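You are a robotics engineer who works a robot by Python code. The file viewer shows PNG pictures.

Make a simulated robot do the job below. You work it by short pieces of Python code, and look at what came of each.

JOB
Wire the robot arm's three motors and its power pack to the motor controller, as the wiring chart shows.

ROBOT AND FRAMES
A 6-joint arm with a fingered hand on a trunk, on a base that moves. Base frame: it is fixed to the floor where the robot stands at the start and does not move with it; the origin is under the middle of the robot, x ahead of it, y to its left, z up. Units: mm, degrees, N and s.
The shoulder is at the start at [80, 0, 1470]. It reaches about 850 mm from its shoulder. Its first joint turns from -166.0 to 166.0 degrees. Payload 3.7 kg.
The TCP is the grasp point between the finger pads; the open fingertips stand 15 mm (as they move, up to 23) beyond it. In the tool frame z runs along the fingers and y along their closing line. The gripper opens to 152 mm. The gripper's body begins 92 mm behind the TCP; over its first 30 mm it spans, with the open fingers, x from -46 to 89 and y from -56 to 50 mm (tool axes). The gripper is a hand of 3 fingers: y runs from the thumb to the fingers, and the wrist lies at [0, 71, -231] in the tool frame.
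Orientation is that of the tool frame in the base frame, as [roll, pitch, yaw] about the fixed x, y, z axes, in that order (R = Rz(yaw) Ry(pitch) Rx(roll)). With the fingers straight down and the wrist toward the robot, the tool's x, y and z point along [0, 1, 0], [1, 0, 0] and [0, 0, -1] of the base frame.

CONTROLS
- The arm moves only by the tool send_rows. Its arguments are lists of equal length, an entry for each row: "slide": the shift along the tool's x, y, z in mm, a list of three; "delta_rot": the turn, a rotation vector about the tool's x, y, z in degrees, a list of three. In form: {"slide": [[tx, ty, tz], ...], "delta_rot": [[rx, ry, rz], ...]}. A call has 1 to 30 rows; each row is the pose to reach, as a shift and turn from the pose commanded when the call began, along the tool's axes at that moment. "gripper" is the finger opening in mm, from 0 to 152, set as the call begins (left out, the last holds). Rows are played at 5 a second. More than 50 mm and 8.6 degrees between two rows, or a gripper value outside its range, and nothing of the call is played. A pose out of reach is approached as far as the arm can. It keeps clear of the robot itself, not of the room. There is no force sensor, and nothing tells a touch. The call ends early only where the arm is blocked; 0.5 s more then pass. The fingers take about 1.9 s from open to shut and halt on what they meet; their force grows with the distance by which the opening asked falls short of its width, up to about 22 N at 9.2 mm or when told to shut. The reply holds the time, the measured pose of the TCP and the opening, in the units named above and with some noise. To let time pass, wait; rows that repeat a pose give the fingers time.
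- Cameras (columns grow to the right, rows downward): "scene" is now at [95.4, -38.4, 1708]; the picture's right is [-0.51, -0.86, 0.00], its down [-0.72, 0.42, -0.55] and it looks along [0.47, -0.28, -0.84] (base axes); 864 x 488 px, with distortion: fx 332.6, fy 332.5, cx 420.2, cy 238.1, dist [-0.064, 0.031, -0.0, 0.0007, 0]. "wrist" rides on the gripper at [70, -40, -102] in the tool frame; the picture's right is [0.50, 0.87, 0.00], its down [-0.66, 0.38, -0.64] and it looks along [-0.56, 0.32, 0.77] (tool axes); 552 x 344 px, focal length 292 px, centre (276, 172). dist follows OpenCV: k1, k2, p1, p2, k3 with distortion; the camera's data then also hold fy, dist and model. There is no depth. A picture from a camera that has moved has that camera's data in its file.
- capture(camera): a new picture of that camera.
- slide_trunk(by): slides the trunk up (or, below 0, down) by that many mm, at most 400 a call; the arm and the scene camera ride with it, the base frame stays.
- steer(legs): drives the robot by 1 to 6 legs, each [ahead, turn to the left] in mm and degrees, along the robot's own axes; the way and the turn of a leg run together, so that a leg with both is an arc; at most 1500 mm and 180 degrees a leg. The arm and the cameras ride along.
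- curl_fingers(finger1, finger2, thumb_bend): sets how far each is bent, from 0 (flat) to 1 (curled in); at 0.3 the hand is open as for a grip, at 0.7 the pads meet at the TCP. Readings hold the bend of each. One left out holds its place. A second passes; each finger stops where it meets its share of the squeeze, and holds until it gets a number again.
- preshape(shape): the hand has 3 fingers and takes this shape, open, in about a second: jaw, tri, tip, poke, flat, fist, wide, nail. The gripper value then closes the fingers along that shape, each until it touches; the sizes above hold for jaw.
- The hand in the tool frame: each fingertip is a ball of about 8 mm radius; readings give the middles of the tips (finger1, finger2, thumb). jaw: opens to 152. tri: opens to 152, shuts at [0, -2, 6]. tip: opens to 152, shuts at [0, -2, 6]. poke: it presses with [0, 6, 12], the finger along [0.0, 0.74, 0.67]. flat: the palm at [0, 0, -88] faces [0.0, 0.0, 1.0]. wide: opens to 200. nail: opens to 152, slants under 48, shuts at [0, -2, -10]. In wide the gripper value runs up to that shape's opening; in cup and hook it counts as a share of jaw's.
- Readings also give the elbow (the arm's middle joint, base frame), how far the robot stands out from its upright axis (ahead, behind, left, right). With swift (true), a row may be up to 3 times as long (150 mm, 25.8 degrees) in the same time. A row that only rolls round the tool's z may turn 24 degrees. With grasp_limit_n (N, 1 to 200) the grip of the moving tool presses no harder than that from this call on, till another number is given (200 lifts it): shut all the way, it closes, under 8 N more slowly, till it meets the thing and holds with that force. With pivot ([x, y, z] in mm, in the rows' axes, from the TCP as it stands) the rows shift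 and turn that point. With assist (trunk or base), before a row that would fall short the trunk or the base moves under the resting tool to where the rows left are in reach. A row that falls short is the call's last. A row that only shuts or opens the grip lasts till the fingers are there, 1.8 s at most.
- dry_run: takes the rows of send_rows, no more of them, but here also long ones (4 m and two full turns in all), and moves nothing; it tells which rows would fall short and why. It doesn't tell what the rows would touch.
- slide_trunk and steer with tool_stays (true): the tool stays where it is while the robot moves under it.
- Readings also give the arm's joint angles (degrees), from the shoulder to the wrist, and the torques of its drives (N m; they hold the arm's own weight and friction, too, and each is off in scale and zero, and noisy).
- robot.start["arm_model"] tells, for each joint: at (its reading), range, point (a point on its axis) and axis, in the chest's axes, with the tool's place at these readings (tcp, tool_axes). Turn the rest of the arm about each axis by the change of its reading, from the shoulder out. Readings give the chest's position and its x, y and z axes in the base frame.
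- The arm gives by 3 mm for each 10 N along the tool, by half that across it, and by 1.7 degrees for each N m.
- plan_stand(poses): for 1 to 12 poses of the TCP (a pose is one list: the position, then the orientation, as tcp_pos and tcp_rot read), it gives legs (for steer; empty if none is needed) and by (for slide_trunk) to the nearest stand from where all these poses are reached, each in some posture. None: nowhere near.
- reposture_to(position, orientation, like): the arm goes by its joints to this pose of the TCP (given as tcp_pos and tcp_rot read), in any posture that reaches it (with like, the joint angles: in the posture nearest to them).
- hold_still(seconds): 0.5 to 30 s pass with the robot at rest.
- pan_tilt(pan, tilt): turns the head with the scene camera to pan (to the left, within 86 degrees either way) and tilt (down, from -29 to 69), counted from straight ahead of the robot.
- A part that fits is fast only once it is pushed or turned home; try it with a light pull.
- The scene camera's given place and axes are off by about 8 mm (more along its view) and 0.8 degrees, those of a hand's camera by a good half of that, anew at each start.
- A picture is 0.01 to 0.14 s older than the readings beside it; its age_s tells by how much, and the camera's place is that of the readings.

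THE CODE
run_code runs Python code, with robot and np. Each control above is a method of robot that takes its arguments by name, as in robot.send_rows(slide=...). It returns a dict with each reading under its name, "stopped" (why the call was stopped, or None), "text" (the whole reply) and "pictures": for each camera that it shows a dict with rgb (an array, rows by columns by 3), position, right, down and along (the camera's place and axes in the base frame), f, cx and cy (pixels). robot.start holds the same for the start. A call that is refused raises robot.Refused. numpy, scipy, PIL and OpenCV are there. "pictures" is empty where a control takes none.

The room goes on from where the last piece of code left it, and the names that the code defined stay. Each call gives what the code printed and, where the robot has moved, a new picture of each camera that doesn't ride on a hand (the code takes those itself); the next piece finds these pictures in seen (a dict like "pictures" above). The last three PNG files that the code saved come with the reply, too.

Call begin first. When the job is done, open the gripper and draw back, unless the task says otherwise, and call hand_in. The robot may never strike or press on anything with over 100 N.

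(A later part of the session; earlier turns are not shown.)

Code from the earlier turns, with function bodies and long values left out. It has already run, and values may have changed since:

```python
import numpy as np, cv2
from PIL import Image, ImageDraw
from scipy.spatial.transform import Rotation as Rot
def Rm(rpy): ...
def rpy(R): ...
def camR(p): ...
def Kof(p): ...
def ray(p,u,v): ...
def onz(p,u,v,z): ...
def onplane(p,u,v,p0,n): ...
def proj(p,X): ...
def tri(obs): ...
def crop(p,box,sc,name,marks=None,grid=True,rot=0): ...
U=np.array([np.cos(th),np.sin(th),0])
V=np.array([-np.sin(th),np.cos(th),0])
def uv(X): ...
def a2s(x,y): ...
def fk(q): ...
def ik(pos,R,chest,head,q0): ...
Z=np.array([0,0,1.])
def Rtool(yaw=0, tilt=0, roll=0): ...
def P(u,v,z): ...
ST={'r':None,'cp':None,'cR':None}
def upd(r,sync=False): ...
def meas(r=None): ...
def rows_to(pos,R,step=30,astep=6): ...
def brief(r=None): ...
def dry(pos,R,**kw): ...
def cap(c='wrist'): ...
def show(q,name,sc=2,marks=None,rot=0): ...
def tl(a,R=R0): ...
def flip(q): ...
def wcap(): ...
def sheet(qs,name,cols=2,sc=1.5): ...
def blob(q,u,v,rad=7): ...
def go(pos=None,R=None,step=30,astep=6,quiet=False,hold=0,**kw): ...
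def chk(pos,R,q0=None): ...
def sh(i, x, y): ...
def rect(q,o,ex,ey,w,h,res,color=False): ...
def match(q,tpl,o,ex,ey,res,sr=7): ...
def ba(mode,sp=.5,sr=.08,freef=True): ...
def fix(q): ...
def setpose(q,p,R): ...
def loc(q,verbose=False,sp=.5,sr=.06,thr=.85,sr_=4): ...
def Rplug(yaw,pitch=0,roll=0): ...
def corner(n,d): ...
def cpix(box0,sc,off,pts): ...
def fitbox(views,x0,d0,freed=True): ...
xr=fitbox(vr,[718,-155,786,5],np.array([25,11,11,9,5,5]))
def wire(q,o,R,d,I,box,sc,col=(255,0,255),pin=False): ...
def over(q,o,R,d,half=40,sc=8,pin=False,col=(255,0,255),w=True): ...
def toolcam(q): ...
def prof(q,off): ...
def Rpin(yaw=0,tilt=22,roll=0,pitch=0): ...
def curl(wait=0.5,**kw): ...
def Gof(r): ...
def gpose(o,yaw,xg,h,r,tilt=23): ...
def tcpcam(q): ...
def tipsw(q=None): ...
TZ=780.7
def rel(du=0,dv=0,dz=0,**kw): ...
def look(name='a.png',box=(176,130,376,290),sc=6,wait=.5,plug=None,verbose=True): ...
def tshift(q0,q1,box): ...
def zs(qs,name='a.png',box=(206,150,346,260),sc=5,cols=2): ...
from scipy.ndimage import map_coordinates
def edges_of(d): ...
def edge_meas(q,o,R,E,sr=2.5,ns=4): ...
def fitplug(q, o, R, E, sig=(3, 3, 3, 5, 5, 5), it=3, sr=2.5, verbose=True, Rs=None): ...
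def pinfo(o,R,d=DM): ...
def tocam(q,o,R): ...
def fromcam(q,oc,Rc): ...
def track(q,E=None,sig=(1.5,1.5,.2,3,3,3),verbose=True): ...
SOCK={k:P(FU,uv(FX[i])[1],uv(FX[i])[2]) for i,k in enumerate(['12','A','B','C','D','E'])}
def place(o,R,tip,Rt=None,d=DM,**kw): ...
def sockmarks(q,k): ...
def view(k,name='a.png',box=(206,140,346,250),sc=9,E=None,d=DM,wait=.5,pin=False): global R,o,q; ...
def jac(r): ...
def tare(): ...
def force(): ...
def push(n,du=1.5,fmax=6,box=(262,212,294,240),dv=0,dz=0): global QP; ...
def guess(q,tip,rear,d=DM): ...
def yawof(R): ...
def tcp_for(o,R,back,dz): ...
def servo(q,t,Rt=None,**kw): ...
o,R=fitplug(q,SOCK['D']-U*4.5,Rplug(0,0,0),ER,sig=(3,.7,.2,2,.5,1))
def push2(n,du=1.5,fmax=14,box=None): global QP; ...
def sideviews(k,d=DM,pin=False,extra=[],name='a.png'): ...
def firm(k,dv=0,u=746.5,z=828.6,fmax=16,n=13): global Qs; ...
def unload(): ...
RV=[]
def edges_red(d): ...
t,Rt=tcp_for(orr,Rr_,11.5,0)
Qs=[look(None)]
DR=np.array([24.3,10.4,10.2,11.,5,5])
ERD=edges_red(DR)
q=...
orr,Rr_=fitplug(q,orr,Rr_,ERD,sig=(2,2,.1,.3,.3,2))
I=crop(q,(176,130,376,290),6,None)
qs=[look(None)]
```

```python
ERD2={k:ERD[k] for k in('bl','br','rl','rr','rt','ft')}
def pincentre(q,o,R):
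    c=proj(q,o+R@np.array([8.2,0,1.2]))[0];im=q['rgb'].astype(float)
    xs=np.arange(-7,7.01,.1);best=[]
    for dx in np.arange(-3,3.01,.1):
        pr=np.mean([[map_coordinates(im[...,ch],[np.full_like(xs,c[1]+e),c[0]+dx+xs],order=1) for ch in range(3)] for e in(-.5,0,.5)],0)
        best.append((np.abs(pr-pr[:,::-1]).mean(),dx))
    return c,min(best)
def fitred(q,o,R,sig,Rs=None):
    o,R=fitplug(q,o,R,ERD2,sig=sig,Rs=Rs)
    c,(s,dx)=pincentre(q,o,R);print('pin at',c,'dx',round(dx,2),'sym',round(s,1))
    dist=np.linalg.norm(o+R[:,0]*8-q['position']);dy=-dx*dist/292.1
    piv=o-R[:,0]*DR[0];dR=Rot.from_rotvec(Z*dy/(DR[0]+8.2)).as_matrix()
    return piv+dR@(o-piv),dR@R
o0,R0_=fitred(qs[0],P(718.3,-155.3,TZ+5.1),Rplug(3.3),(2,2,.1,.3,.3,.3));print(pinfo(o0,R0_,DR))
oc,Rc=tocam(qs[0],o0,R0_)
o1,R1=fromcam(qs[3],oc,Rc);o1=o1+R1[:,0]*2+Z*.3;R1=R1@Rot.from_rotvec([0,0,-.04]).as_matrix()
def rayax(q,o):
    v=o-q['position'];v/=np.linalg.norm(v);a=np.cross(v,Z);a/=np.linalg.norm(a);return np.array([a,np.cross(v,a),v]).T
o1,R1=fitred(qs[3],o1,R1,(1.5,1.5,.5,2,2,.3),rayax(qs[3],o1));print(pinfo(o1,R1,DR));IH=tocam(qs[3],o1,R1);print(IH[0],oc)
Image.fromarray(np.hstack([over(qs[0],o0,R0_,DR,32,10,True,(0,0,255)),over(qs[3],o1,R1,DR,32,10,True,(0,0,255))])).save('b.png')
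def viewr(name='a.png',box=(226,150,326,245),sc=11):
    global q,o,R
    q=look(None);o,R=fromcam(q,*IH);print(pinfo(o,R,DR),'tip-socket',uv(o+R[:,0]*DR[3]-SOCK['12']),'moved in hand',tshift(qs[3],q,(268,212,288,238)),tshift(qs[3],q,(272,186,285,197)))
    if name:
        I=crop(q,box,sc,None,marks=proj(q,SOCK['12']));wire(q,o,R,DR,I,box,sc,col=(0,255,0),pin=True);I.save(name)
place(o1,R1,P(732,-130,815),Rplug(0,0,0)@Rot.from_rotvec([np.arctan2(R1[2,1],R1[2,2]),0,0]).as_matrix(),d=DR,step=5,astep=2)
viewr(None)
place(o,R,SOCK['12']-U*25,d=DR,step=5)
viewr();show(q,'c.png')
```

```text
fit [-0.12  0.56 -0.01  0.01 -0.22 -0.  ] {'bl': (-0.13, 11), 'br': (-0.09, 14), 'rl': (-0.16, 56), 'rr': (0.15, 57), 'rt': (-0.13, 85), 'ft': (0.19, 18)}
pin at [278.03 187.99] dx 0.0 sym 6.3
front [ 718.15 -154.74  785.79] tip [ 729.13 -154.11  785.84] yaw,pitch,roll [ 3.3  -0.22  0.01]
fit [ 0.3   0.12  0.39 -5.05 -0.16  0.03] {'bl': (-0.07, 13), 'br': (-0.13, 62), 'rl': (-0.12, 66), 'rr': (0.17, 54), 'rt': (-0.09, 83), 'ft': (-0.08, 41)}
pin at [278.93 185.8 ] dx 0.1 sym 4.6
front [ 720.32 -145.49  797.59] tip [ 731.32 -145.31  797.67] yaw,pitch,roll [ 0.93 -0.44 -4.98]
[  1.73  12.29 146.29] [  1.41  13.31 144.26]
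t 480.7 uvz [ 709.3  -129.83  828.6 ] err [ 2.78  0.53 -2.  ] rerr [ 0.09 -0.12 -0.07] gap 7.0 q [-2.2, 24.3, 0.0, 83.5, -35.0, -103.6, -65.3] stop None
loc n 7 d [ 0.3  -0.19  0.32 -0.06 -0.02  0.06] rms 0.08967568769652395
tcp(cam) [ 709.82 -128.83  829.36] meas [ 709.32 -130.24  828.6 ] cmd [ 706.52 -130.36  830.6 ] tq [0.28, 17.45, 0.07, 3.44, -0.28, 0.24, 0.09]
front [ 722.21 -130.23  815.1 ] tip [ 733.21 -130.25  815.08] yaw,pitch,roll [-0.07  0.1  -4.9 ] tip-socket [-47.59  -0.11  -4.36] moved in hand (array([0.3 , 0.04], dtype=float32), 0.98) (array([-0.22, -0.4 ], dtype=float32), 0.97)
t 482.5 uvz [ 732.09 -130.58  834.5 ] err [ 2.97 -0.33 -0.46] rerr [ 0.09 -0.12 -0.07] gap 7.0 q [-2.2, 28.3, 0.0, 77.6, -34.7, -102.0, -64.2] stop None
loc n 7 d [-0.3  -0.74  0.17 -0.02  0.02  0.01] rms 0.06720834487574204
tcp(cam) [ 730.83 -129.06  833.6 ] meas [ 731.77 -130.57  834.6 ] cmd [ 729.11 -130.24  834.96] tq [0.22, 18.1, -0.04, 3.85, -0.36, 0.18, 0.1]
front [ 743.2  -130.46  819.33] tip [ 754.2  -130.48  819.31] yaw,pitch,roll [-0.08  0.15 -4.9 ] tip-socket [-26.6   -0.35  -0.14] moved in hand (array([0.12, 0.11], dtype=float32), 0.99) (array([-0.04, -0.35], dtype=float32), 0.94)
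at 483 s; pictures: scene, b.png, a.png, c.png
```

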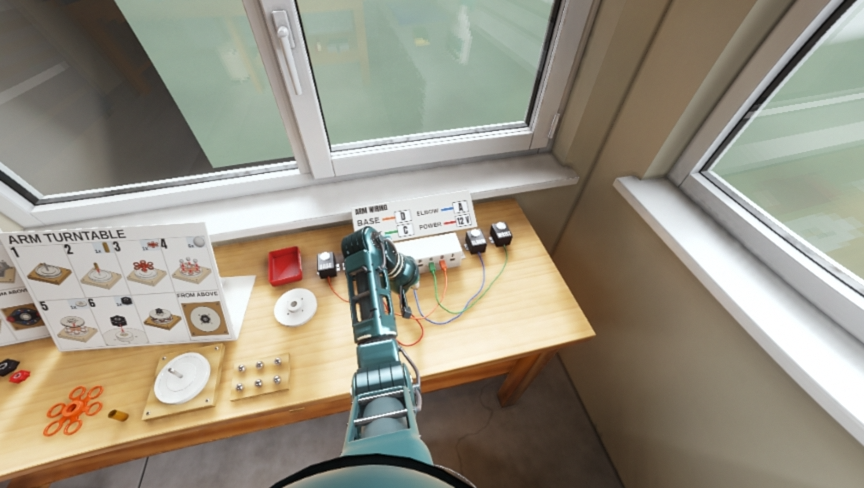

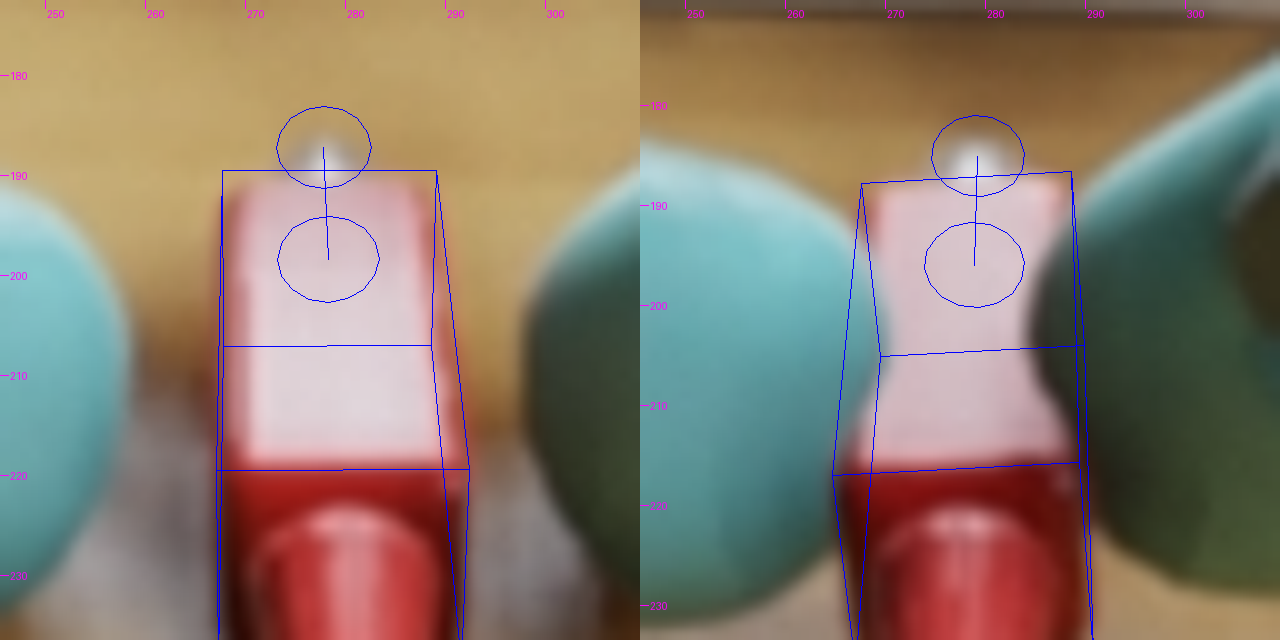

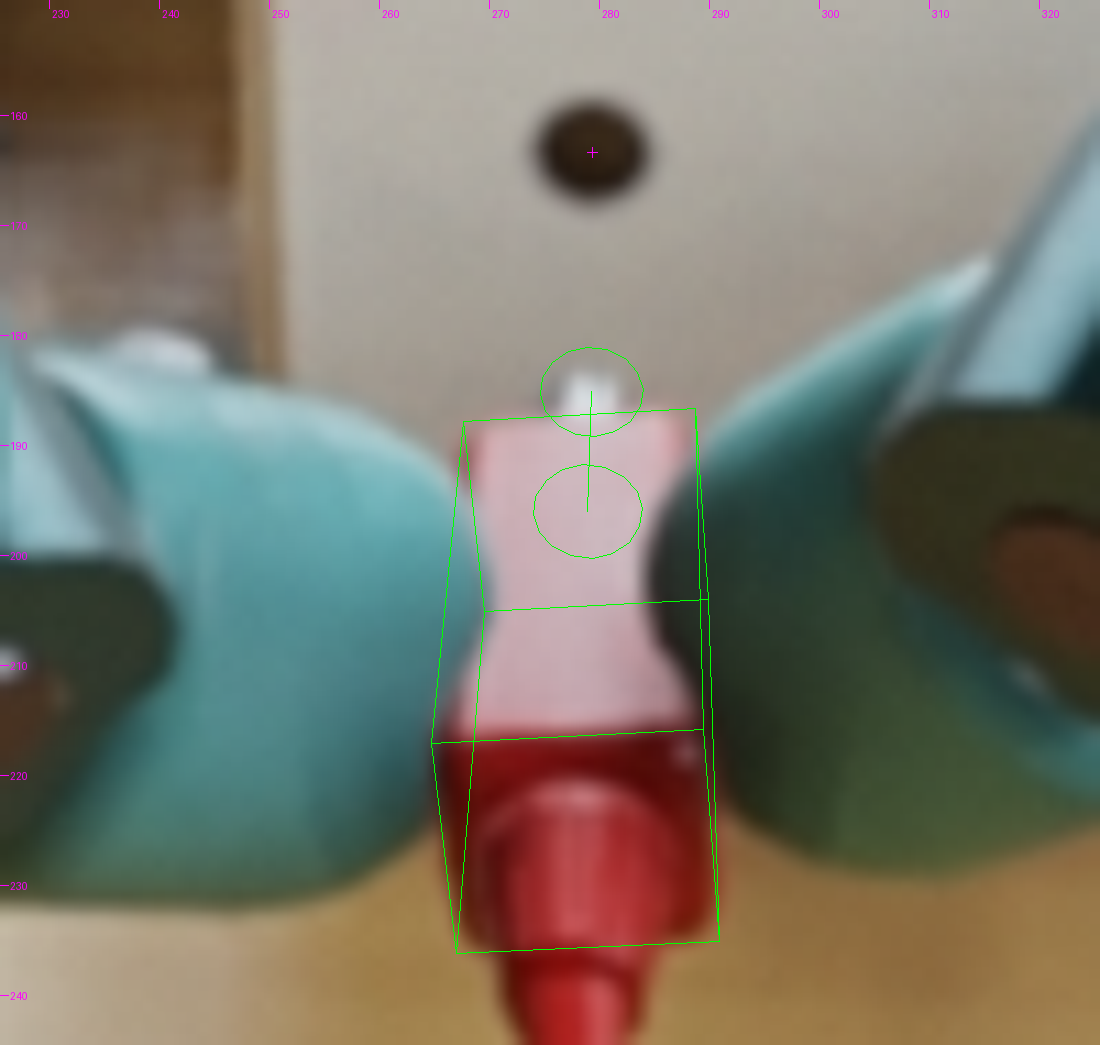

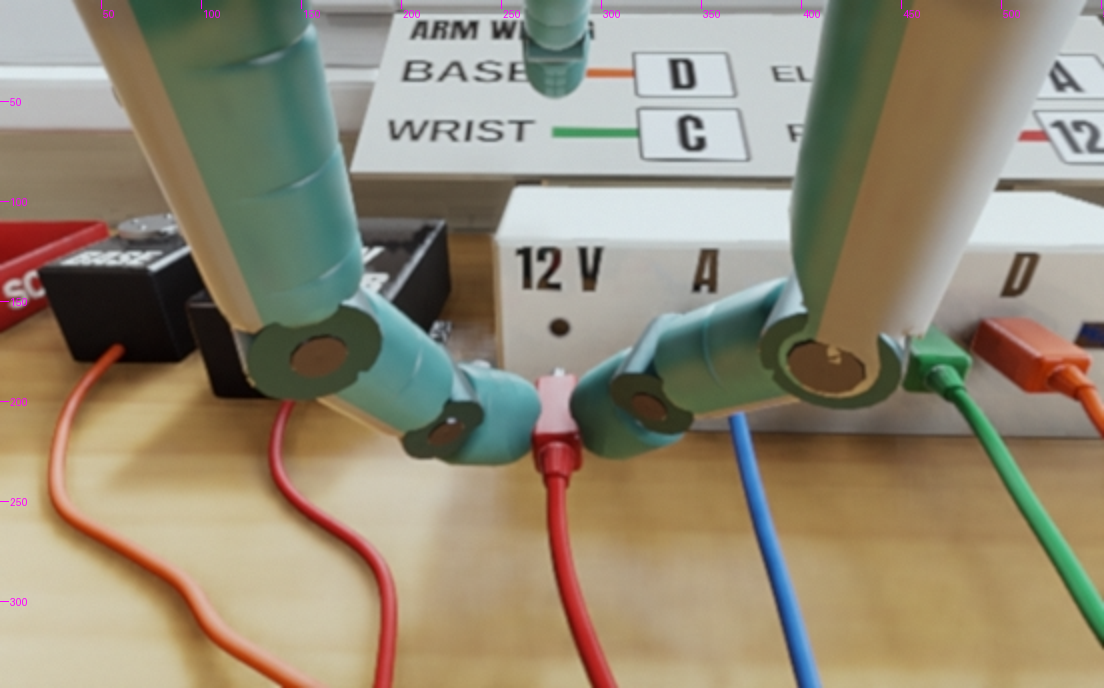

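```python
place(o,R,SOCK['12']-U*9,d=DR,step=5);viewr(None)
place(o,R,SOCK['12']-U*2.5,d=DR,step=3);viewr(None)
e=uv(o+R[:,0]*DR[3]-SOCK['12'])
if abs(e[1])>.3 or abs(e[2])>.3: rel(0,-e[1]*.8,-e[2]*.8,quiet=True)
viewr();tare()
crop(q,(256,165,302,205),20,'b.png')
```

```text
t 484.1 uvz [ 749.24 -129.26  833.3 ] err [ 2.52  0.63 -1.8 ] rerr [ 0.09 -0.12 -0.17] gap 7.0 q [-2.3, 31.6, 0.0, 71.9, -34.4, -100.1, -62.7] stop None
loc n 6 d [ 0.05 -0.18  0.33 -0.06 -0.03  0.06] rms 0.13991046330477078
tcp(cam) [ 748.92 -128.42  834.14] meas [ 748.92 -129.25  833.4 ] cmd [ 746.72 -129.9   835.1 ] tq [0.23, 19.26, -0.12, 3.82, -0.34, 0.18, 0.1]
front [ 761.31 -129.83  819.88] tip [ 772.31 -129.85  819.86] yaw,pitch,roll [-0.11  0.09 -4.9 ] tip-socket [-8.49  0.28  0.42] moved in hand (array([0.01, 0.14], dtype=float32), 0.98) (array([ 8.6 , -6.14], dtype=float32), 0.76)
t 485.5 uvz [ 754.88 -129.96  833.8 ] err [ 2.17  0.22 -0.88] rerr [ 0.09 -0.12 -0.17] gap 7.0 q [-2.3, 32.7, 0.0, 69.8, -34.3, -99.4, -62.2] stop None
loc n 5 d [-0.55 -0.04  0.17 -0.02  0.03  0.07] rms 0.07227020845769705
tcp(cam) [ 754.22 -128.6   833.99] meas [ 754.98 -129.93  833.9 ] cmd [ 752.71 -130.18  834.68] tq [0.33, 19.31, -0.05, 3.75, -0.33, 0.18, 0.08]
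front [ 766.6  -130.    819.72] tip [ 777.6  -130.02  819.69] yaw,pitch,roll [-0.08  0.14 -4.86] tip-socket [-3.2   0.12  0.25] moved in hand (array([-0.05,  0.12], dtype=float32), 0.98) (array([-1.24, 11.15], dtype=float32), 0.75)
loc n 5 d [-0.54 -0.09  0.22 -0.    0.06  0.07] rms 0.07821686977435449
tcp(cam) [ 754.14 -128.6   833.91] meas [ 754.88 -129.96  833.8 ] cmd [ 752.71 -130.18  834.68] tq [0.2, 19.94, 0.06, 3.59, -0.33, 0.18, 0.08]
front [ 766.51 -129.99  819.64] tip [ 777.51 -130.01  819.6 ] yaw,pitch,roll [-0.08  0.17 -4.85] tip-socket [-3.29  0.12  0.16] moved in hand (array([-0.06,  0.12], dtype=float32), 0.98) (array([-1.23, 11.1 ], dtype=float32), 0.75)
at 486 s; pictures: scene, a.png, b.png
```

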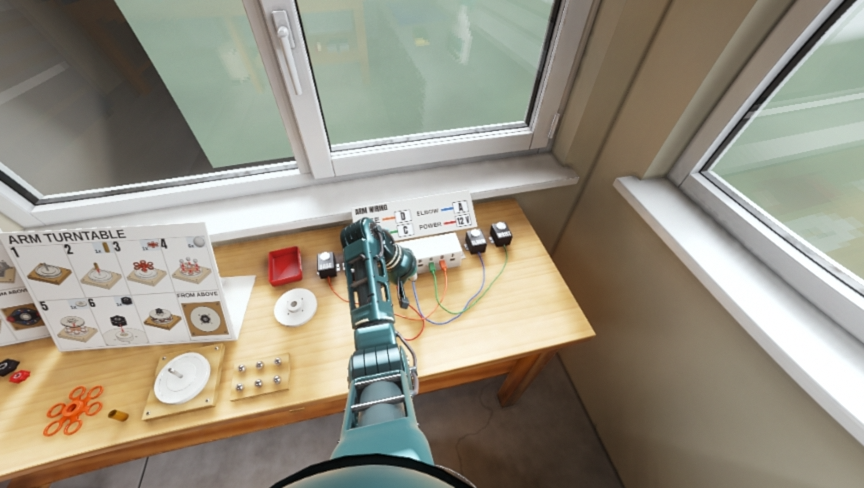

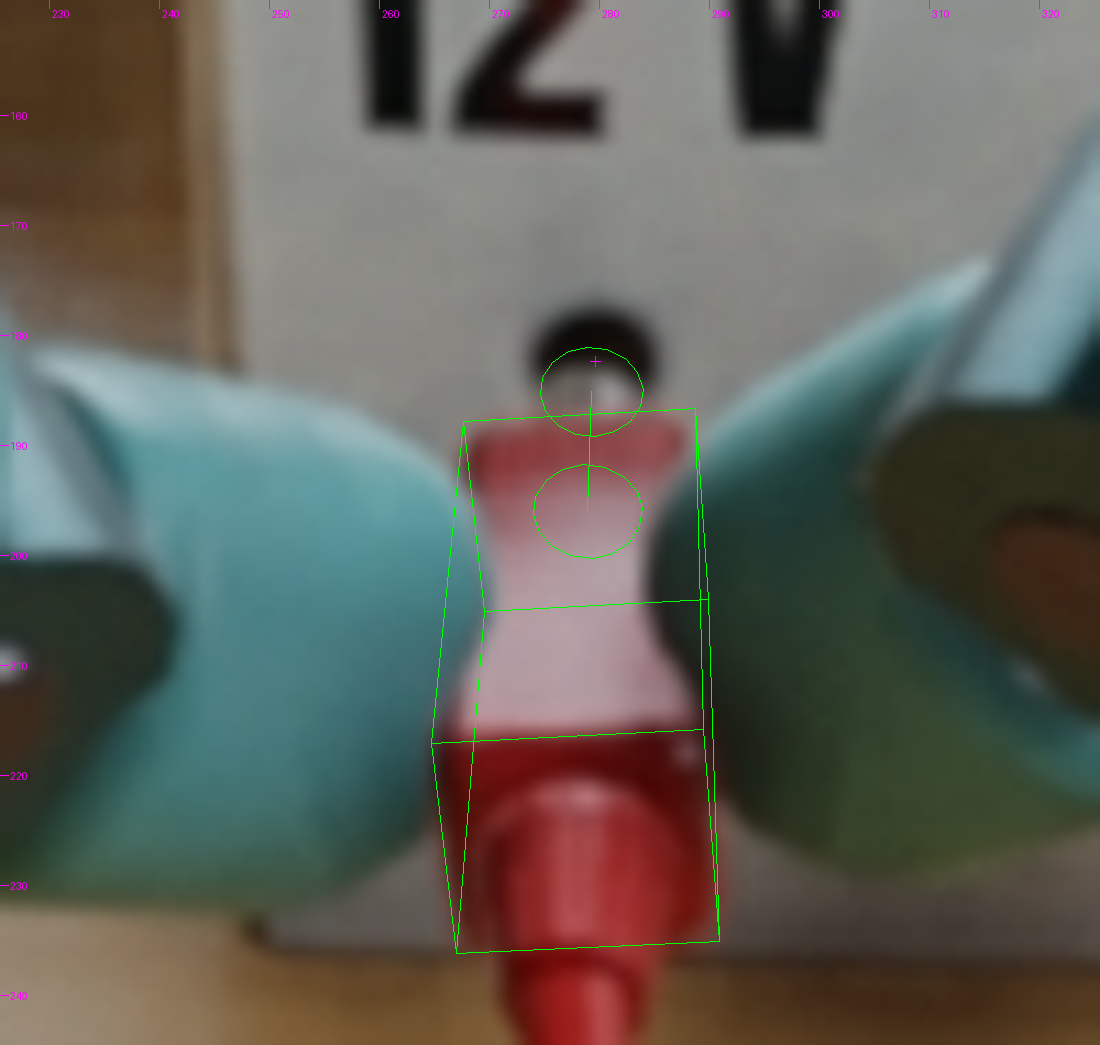

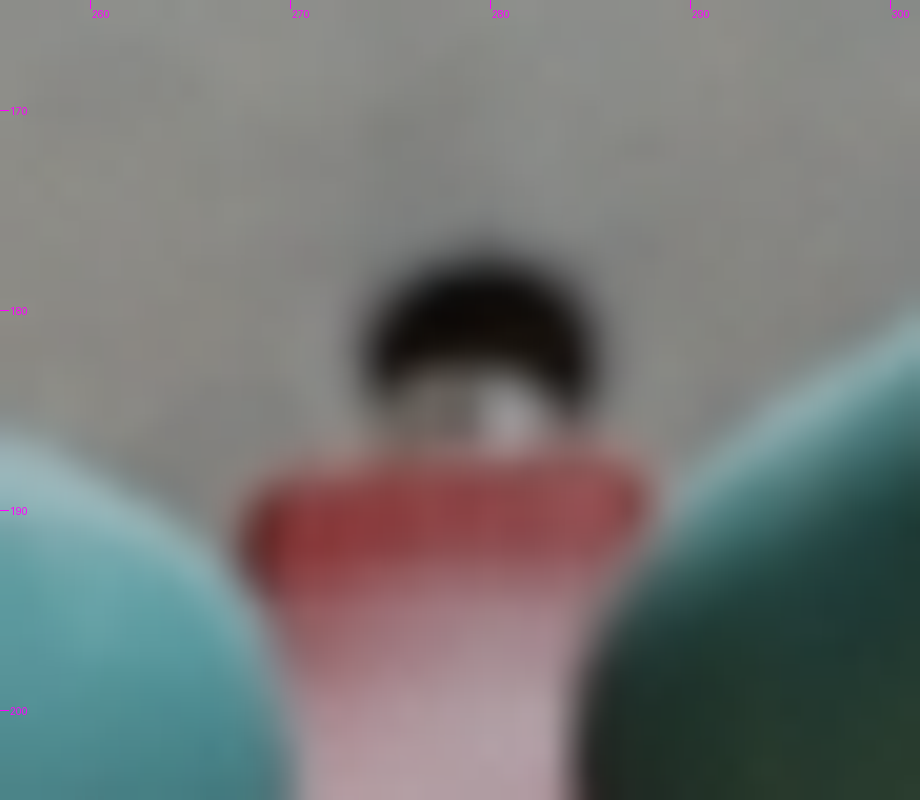

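```python
rel(0,-.3,0,quiet=True)
push(9,fmax=5.5,box=(268,210,288,238))
zs(QP[1:],cols=3,sc=5.5,box=(226,150,326,245))
```

```text
cmd [ 754.21 -130.48  834.68] front [ 768.46 -130.46  819.48] F [-0.18  0.07  0.76] slip (array([-0.02, -0.04], dtype=float32), 1.0) nf 5
cmd [ 755.71 -130.48  834.68] front [ 769.51 -130.72  819.41] F [-0.04 -0.05  0.05] slip (array([-0.  , -0.01], dtype=float32), 1.0) nf 5
cmd [ 757.21 -130.48  834.68] front [ 771.59 -130.29  819.45] F [0.8  0.17 0.01] slip (array([-0.08,  0.03], dtype=float32), 0.99) nf 5
cmd [ 758.71 -130.48  834.68] front [ 772.05 -130.46  819.58] F [1.59 0.03 0.33] slip (array([-0.01,  0.07], dtype=float32), 0.99) nf 5
cmd [ 760.21 -130.48  834.68] front [ 773.12 -130.15  819.71] F [2.69 0.31 0.45] slip (array([-0.23,  0.13], dtype=float32), 0.99) nf 5
cmd [ 761.71 -130.48  834.68] front [ 774.17 -130.09  818.99] F [4.69 0.29 0.09] slip (array([-0.3 ,  0.75], dtype=float32), 0.98) nf 5
cmd [ 763.21 -130.48  834.68] front [ 774.88 -130.08  819.26] F [4.87 0.46 0.57] slip (array([-0.29,  0.69], dtype=float32), 0.98) nf 5
cmd [ 764.71 -130.48  834.68] front [ 775.18 -130.09  819.35] F [ 5.63  0.38 -0.15] slip (array([-0.32,  0.68], dtype=float32), 0.98) nf 5
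at 494 s; pictures: scene, a.png
```

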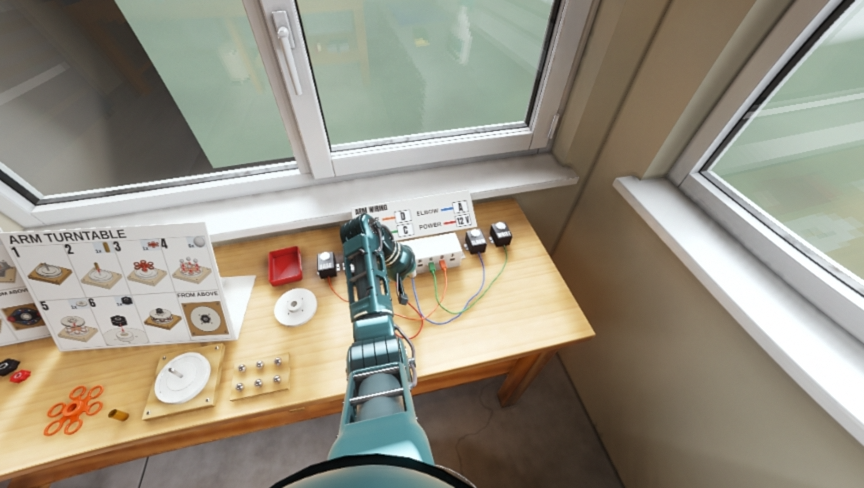

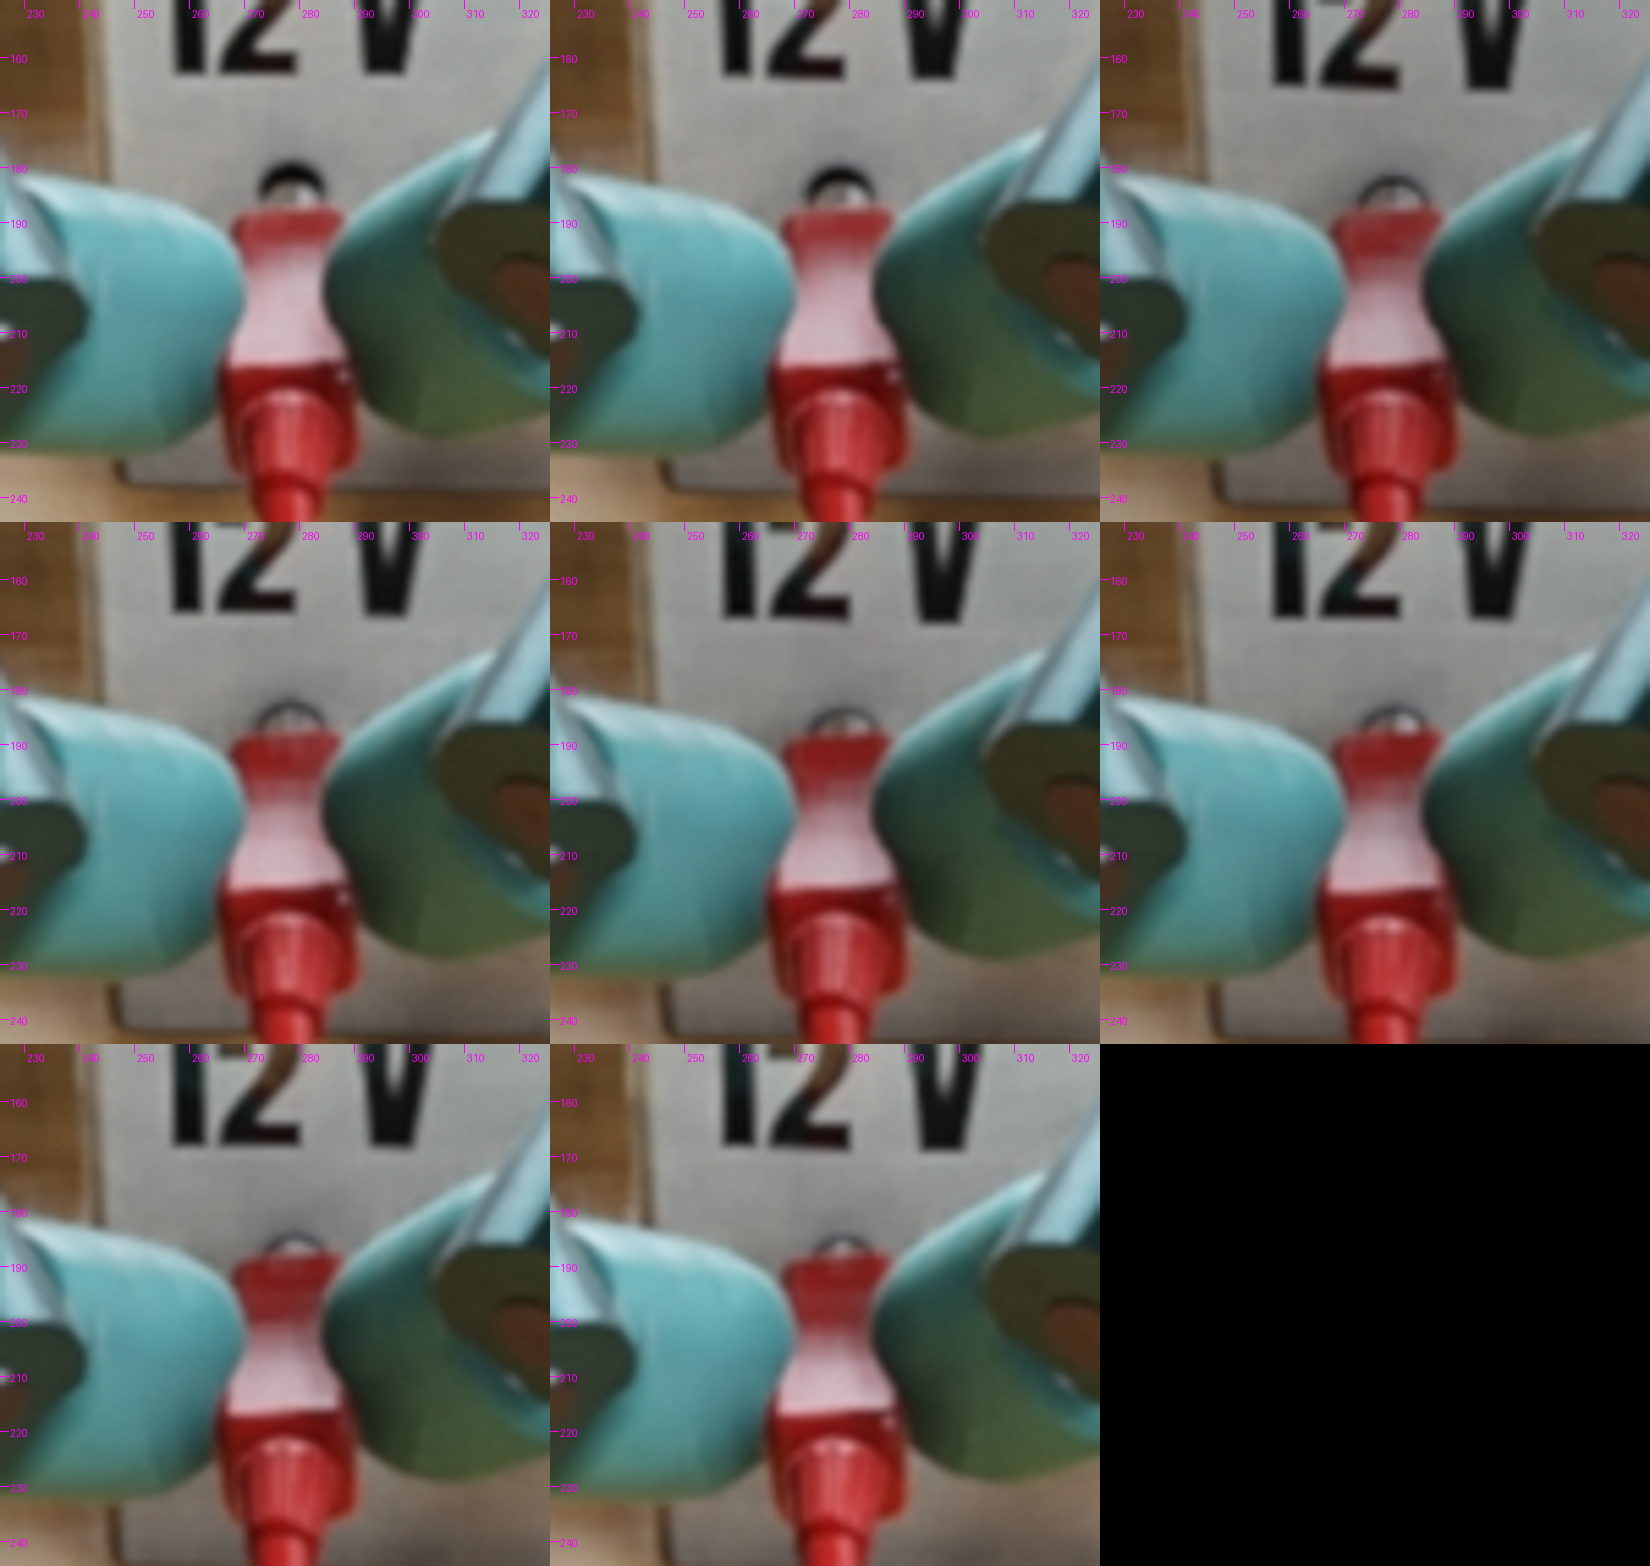

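```python
QA=look(None,wait=0,verbose=False);QQ=[]
for i in range(8):
    rel(1.3,quiet=True);qq=look(None,verbose=False);QQ.append(qq);F=force();sl=tshift(QA,qq,(268,210,288,238))
    print(uv(ST['cp']),'front',uv(fromcam(qq,*IH)[0]),'F',F,'slip',sl)
    if sl[0][1]>3 or F[0]>13: break
zs(QQ,cols=3,sc=5,box=(226,150,326,250))
```

```text
[ 766.01 -130.48  834.68] front [ 775.92 -130.29  819.21] F [ 7.05  0.25 -0.02] slip (array([-0.03,  0.17], dtype=float32), 0.99)
[ 767.31 -130.48  834.68] front [ 776.65 -130.59  819.47] F [ 8.34  0.19 -0.05] slip (array([-0.05,  0.14], dtype=float32), 0.99)
[ 768.61 -130.48  834.68] front [ 777.58 -130.17  819.86] F [ 8.79  0.34 -0.11] slip (array([-0.55,  0.33], dtype=float32), 0.96)
[ 769.91 -130.48  834.68] front [ 782.23 -130.27  819.31] F [4.11 0.85 0.53] slip (array([-1.98,  3.01], dtype=float32), 0.94)
at 499 s; pictures: scene, a.png
```

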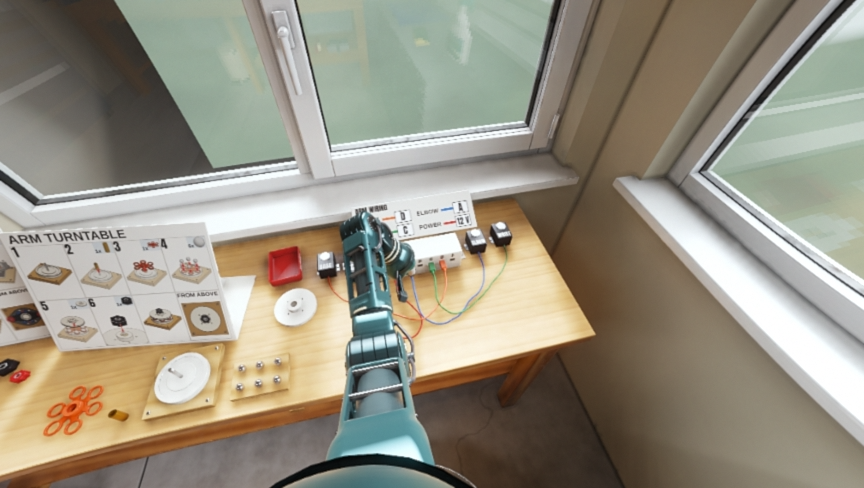

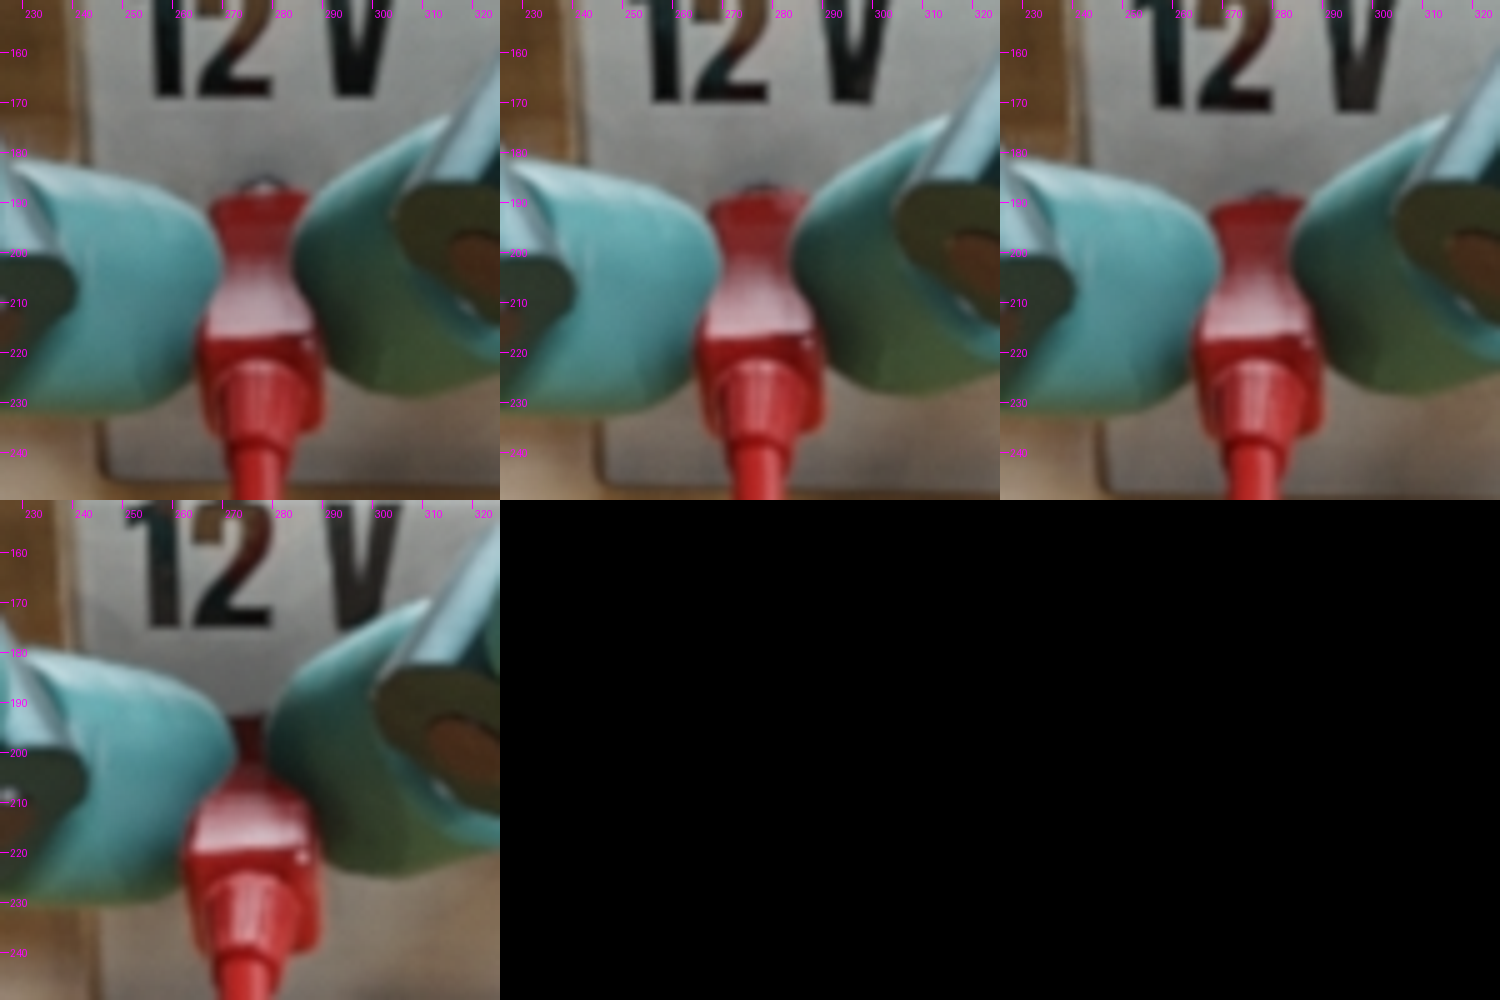

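```python
rel(-2,quiet=True)
curl(finger1=.635,thumb_bend=.635,wait=1)
q=look(None);Q0=[q]
servo(q,P(745.5,uv(SOCK['12'])[1]+.8,828.4),Rpin(0,23),step=5,astep=1.5)
q=look(None);Q0.append(q);tare()
o,R=fitplug(q,SOCK['12']-U*1,Rplug(0,0,-5),ERD2,sig=(2,.7,.2,3,.5,1));print(pinfo(o,R,DR))
zs(Q0,cols=2,sc=5,box=(206,135,346,255))
```

```text
bend [0.63, 0.0, 0.63] tips [[18.2, 11.7, 5.7], [-98.7, 56.9, -13.1], [0.7, -21.1, 6.3]] gap 22.2
loc n 5 d [ 0.08  0.15 -0.61  0.03 -0.05  0.05] rms 0.11346538224047127
tcp(cam) [ 770.34 -128.73  833.37] meas [ 769.9  -130.23  834.1 ] cmd [ 767.91 -130.48  834.68] tq [0.25, 20.98, -0.08, 3.74, -0.36, 0.15, 0.07]
t 502.8 uvz [ 746.5  -129.88  828.8 ] err [ 3.43  1.2  -0.9 ] rerr [-0.04 -0.17 -0.12] gap 22.2 q [-2.5, 30.7, 0.0, 72.1, -34.6, -100.0, -60.5] stop None
loc n 5 d [-0.41 -0.66  0.14 -0.    0.04  0.06] rms 0.06255505936031575
tcp(cam) [ 745.46 -128.37  828.79] meas [ 746.6  -129.85  828.7 ] cmd [ 743.08 -131.08  829.7 ] tq [0.35, 19.95, -0.05, 3.58, -0.34, 0.16, 0.06]
fit [-2.23  0.07 -0.2  -1.95  1.66 -0.09] {'bl': (-0.02, 42), 'br': (-0.08, 46), 'rl': (-0.17, 56), 'rr': (0.21, 44), 'rt': (0.08, 73), 'ft': (-0.3, 42)}
front [ 777.57 -130.08  819.24] tip [ 788.56 -130.13  818.92] yaw,pitch,roll [-0.26  1.64 -6.95]
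at 503 s; pictures: scene, a.png
```

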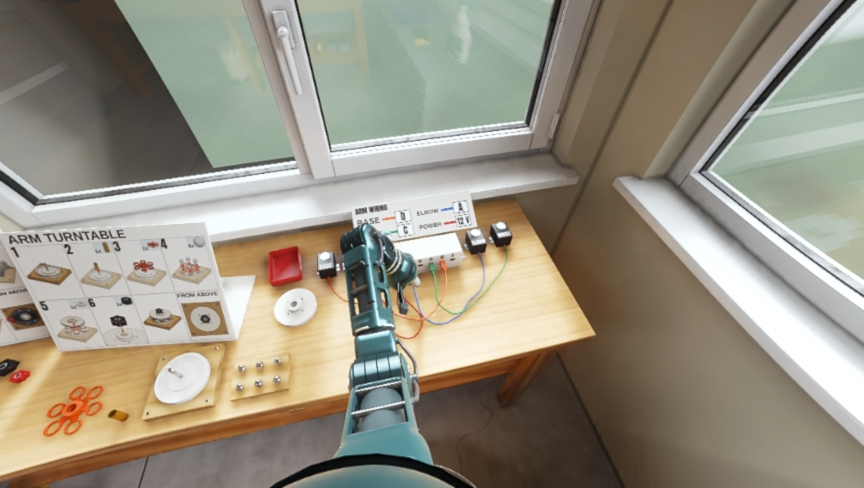

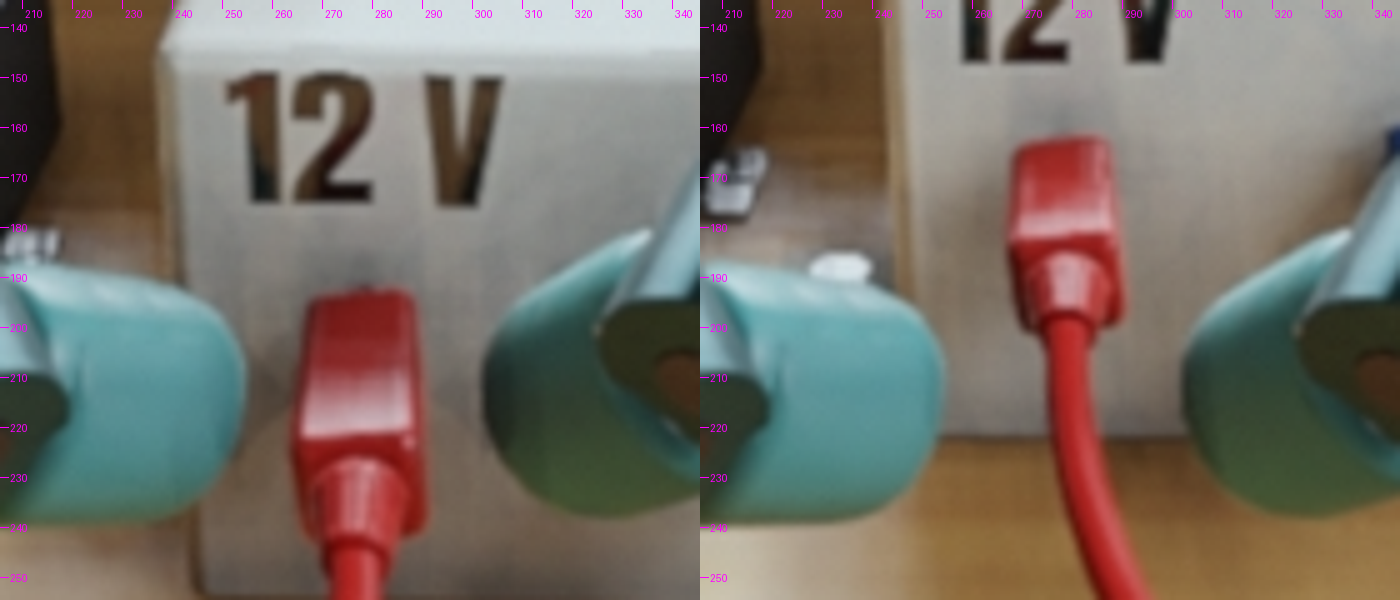

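```python
rel(-1.5,-.3,-.5,quiet=True);look(None);tare()
curl(finger1=.70,thumb_bend=.696,wait=1.5);print(force())
push2(12,fmax=14.5)
zs(QP[1:],cols=4,sc=3.5,box=(216,140,336,245))
```

```text
loc n 5 d [0.1  0.06 0.18 0.02 0.05 0.05] rms 0.04231693069830517
tcp(cam) [ 743.36 -128.89  828.68] meas [ 742.81 -130.47  828.8 ] cmd [ 741.58 -131.38  829.2 ] tq [0.27, 19.7, -0.04, 3.51, -0.33, 0.15, 0.07]
bend [0.7, 0.0, 0.68] tips [[8.2, 5.0, 6.1], [-98.7, 56.9, -13.1], [0.1, -10.9, 4.6]] gap 2.5
[ 1.55 -0.36  1.06]
cmd [ 743.08 -131.38  829.2 ] tcp [ 743.58 -128.66  828.22] F [ 3.47 -0.36  0.46] tips [8.2, 5.0, 6.1] [0.1, -10.9, 4.6]
cmd [ 744.58 -131.38  829.2 ] tcp [ 743.86 -129.15  828.03] F [ 6.   -0.56  0.43] tips [8.2, 5.0, 6.1] [0.1, -10.9, 4.6]
cmd [ 746.08 -131.38  829.2 ] tcp [ 744.45 -129.12  827.79] F [ 7.37 -0.41  1.07] tips [8.2, 5.0, 6.1] [0.1, -10.9, 4.6]
cmd [ 747.58 -131.38  829.2 ] tcp [ 745.26 -128.76  827.64] F [ 7.57 -0.37  1.19] tips [8.4, 3.3, 6.3] [0.1, -10.9, 4.6]
cmd [ 749.08 -131.38  829.2 ] tcp [ 748.07 -128.98  827.93] F [6.72 0.76 1.55] tips [9.0, 5.1, 7.3] [-0.2, -11.3, 8.8]
cmd [ 750.58 -131.38  829.2 ] tcp [ 749.74 -128.77  827.09] F [5.77 0.72 1.69] tips [11.3, 5.9, 7.8] [0.1, -11.7, 8.0]
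cmd [ 752.08 -131.38  829.2 ] tcp [ 750.44 -129.24  826.25] F [7.92 0.14 1.55] tips [9.6, 5.3, 9.0] [0.6, -11.3, 7.0]
cmd [ 753.58 -131.38  829.2 ] tcp [ 752.93 -128.75  827.01] F [6.17 0.07 1.62] tips [10.6, 6.2, 8.3] [-0.8, -13.3, 9.2]
cmd [ 755.08 -131.38  829.2 ] tcp [ 753.31 -128.79  826.52] F [ 7.86 -0.01  1.98] tips [10.6, 6.2, 8.3] [-0.6, -10.1, 5.9]
cmd [ 756.58 -131.38  829.2 ] tcp [ 753.87 -129.11  826.67] F [ 8.84 -0.04  1.8 ] tips [10.6, 6.2, 8.3] [-0.6, -10.1, 5.9]
cmd [ 758.08 -131.38  829.2 ] tcp [ 757.45 -129.31  827.25] F [5.86 0.63 0.79] tips [11.6, 5.8, 7.3] [0.0, -11.4, 8.5]
cmd [ 759.58 -131.38  829.2 ] tcp [ 758.27 -129.45  827.53] F [5.66 0.88 1.87] tips [11.4, 6.9, 8.7] [-0.1, -11.7, 6.7]
at 520 s; pictures: scene, a.png
```

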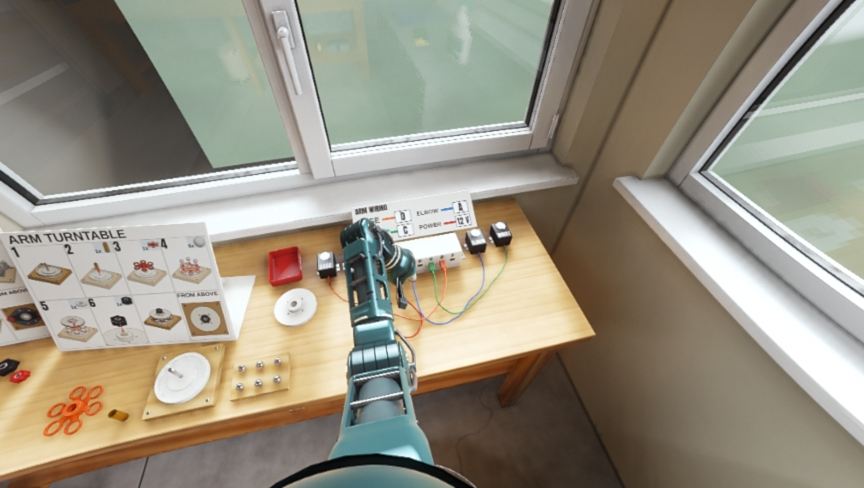

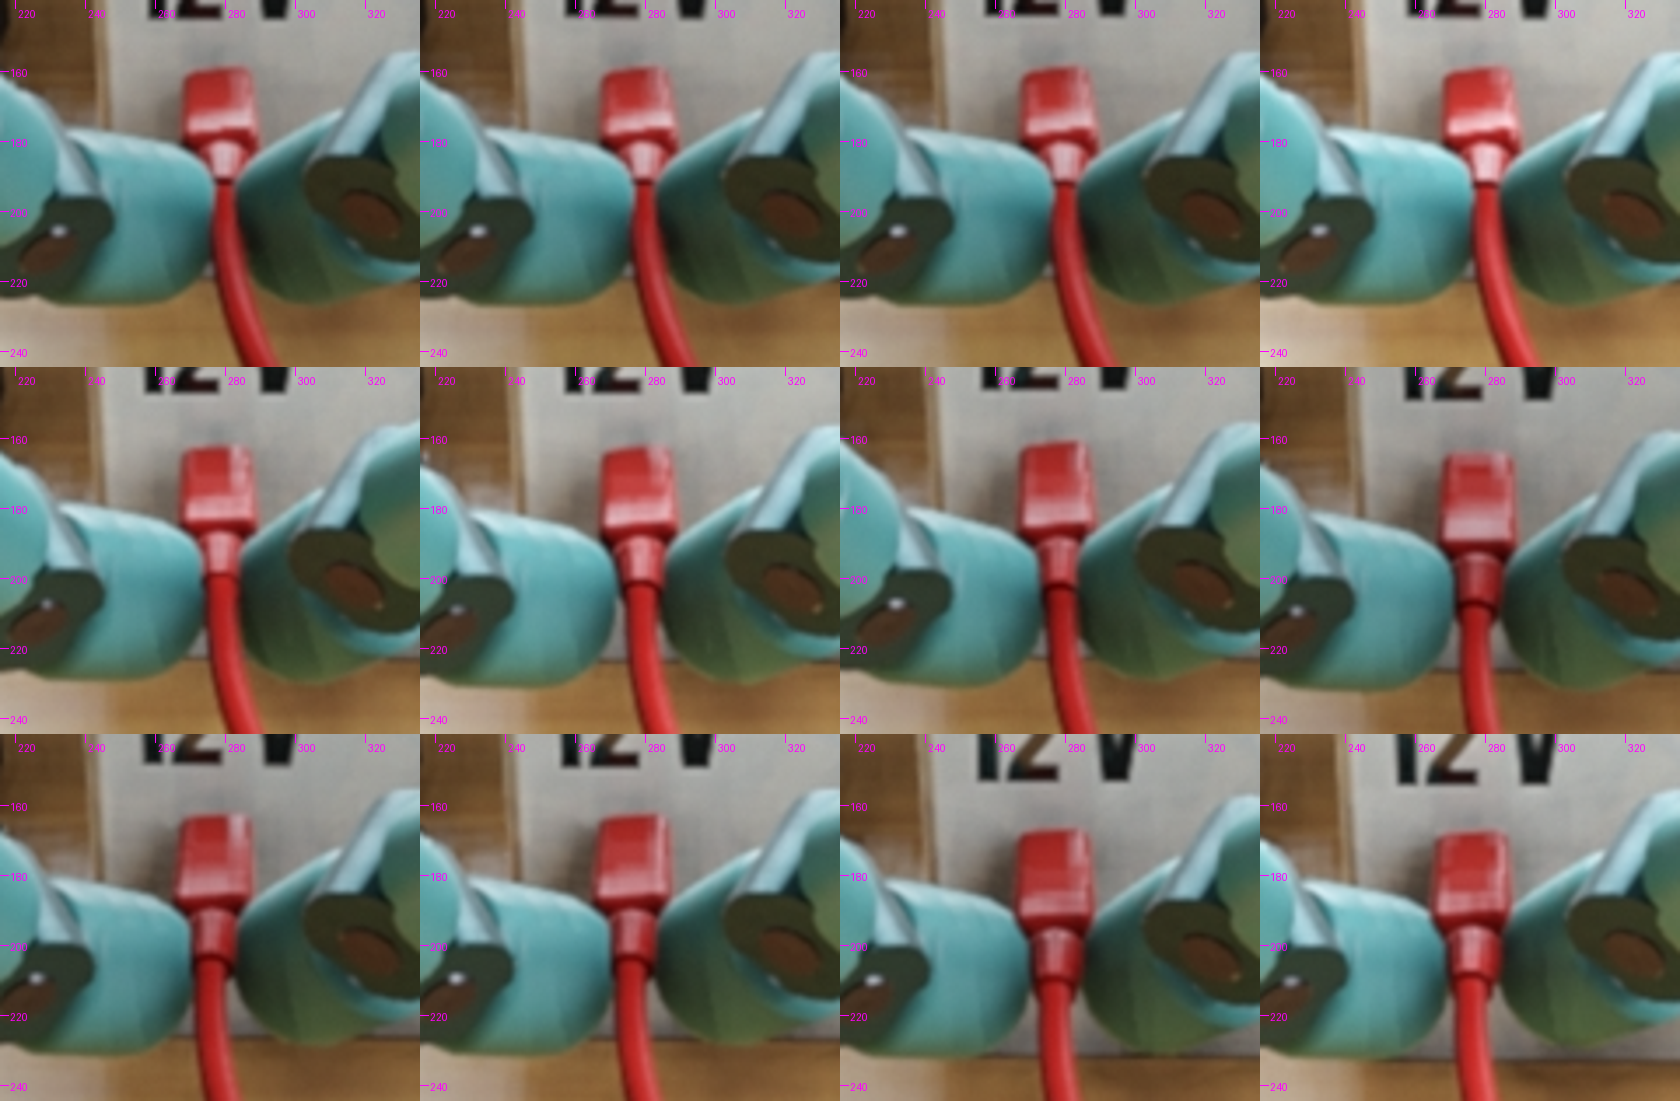

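```python
rel(-2.5,quiet=True)
curl(finger1=.635,thumb_bend=.635,wait=1)
qa=look(None)
rel(-8,0,0,step=4,quiet=True);rel(-5,0,30,step=7,quiet=True);rel(-10,0,20,step=10,quiet=True)
curl(finger1=.1,thumb_bend=.1,wait=1.5)
SR=sideviews('12',DR,True,[qa]);show(SR[-1],'b.png')
```

```text
bend [0.63, 0.0, 0.63] tips [[18.6, 10.8, 5.9], [-98.7, 56.9, -13.1], [0.0, -22.6, 5.8]] gap 22.8
loc n 5 d [-0.74 -0.51 -0.23  0.02  0.06  0.01] rms 0.060090405930701044
tcp(cam) [ 759.17 -128.69  827.71] meas [ 760.16 -129.1   828.4 ] cmd [ 757.08 -131.38  829.2 ] tq [0.21, 20.3, -0.09, 3.66, -0.33, 0.13, 0.06]
bend [0.1, 0.0, 0.09] tips [[92.7, 53.6, -7.6], [-98.7, 56.9, -13.1], [0.1, -107.1, -7.2]] gap 170.5
t 531.3 uvz [ 742.7 -146.7  888.1] err [ 2.7   0.44 -1.9 ] rerr [-0.03 -0.1  -0.2 ] gap 170.5 q [-1.6, 39.2, 0.0, 70.3, -40.6, -100.3, -100.1] stop None
loc n 8 d [-0.92  0.    0.56  0.   -0.01  0.07] rms 0.06990985584882808
tcp(cam) [ 741.61 -145.6   888.5 ] meas [ 742.82 -146.76  888.2 ] cmd [ 740.   -147.13  890.  ] tq [0.1, 20.93, -0.04, 3.7, -0.38, 0.16, 0.04]
t 534.4 uvz [ 767.47 -133.26  885.5 ] err [2.47 1.87 0.5 ] rerr [-0.08 -0.05 -0.3 ] gap 170.5 q [-0.3, 37.5, 0.0, 72.8, -23.8, -77.6, -144.1] stop None
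tcp(cam) [ 766.28 -133.46  884.62] meas [ 767.15 -133.57  885.4 ] cmd [ 765.   -135.13  885.  ] tq [0.24, 21.32, -0.14, 3.75, -0.25, 0.45, 0.0]
at 535 s; pictures: scene, a.png, b.png
```

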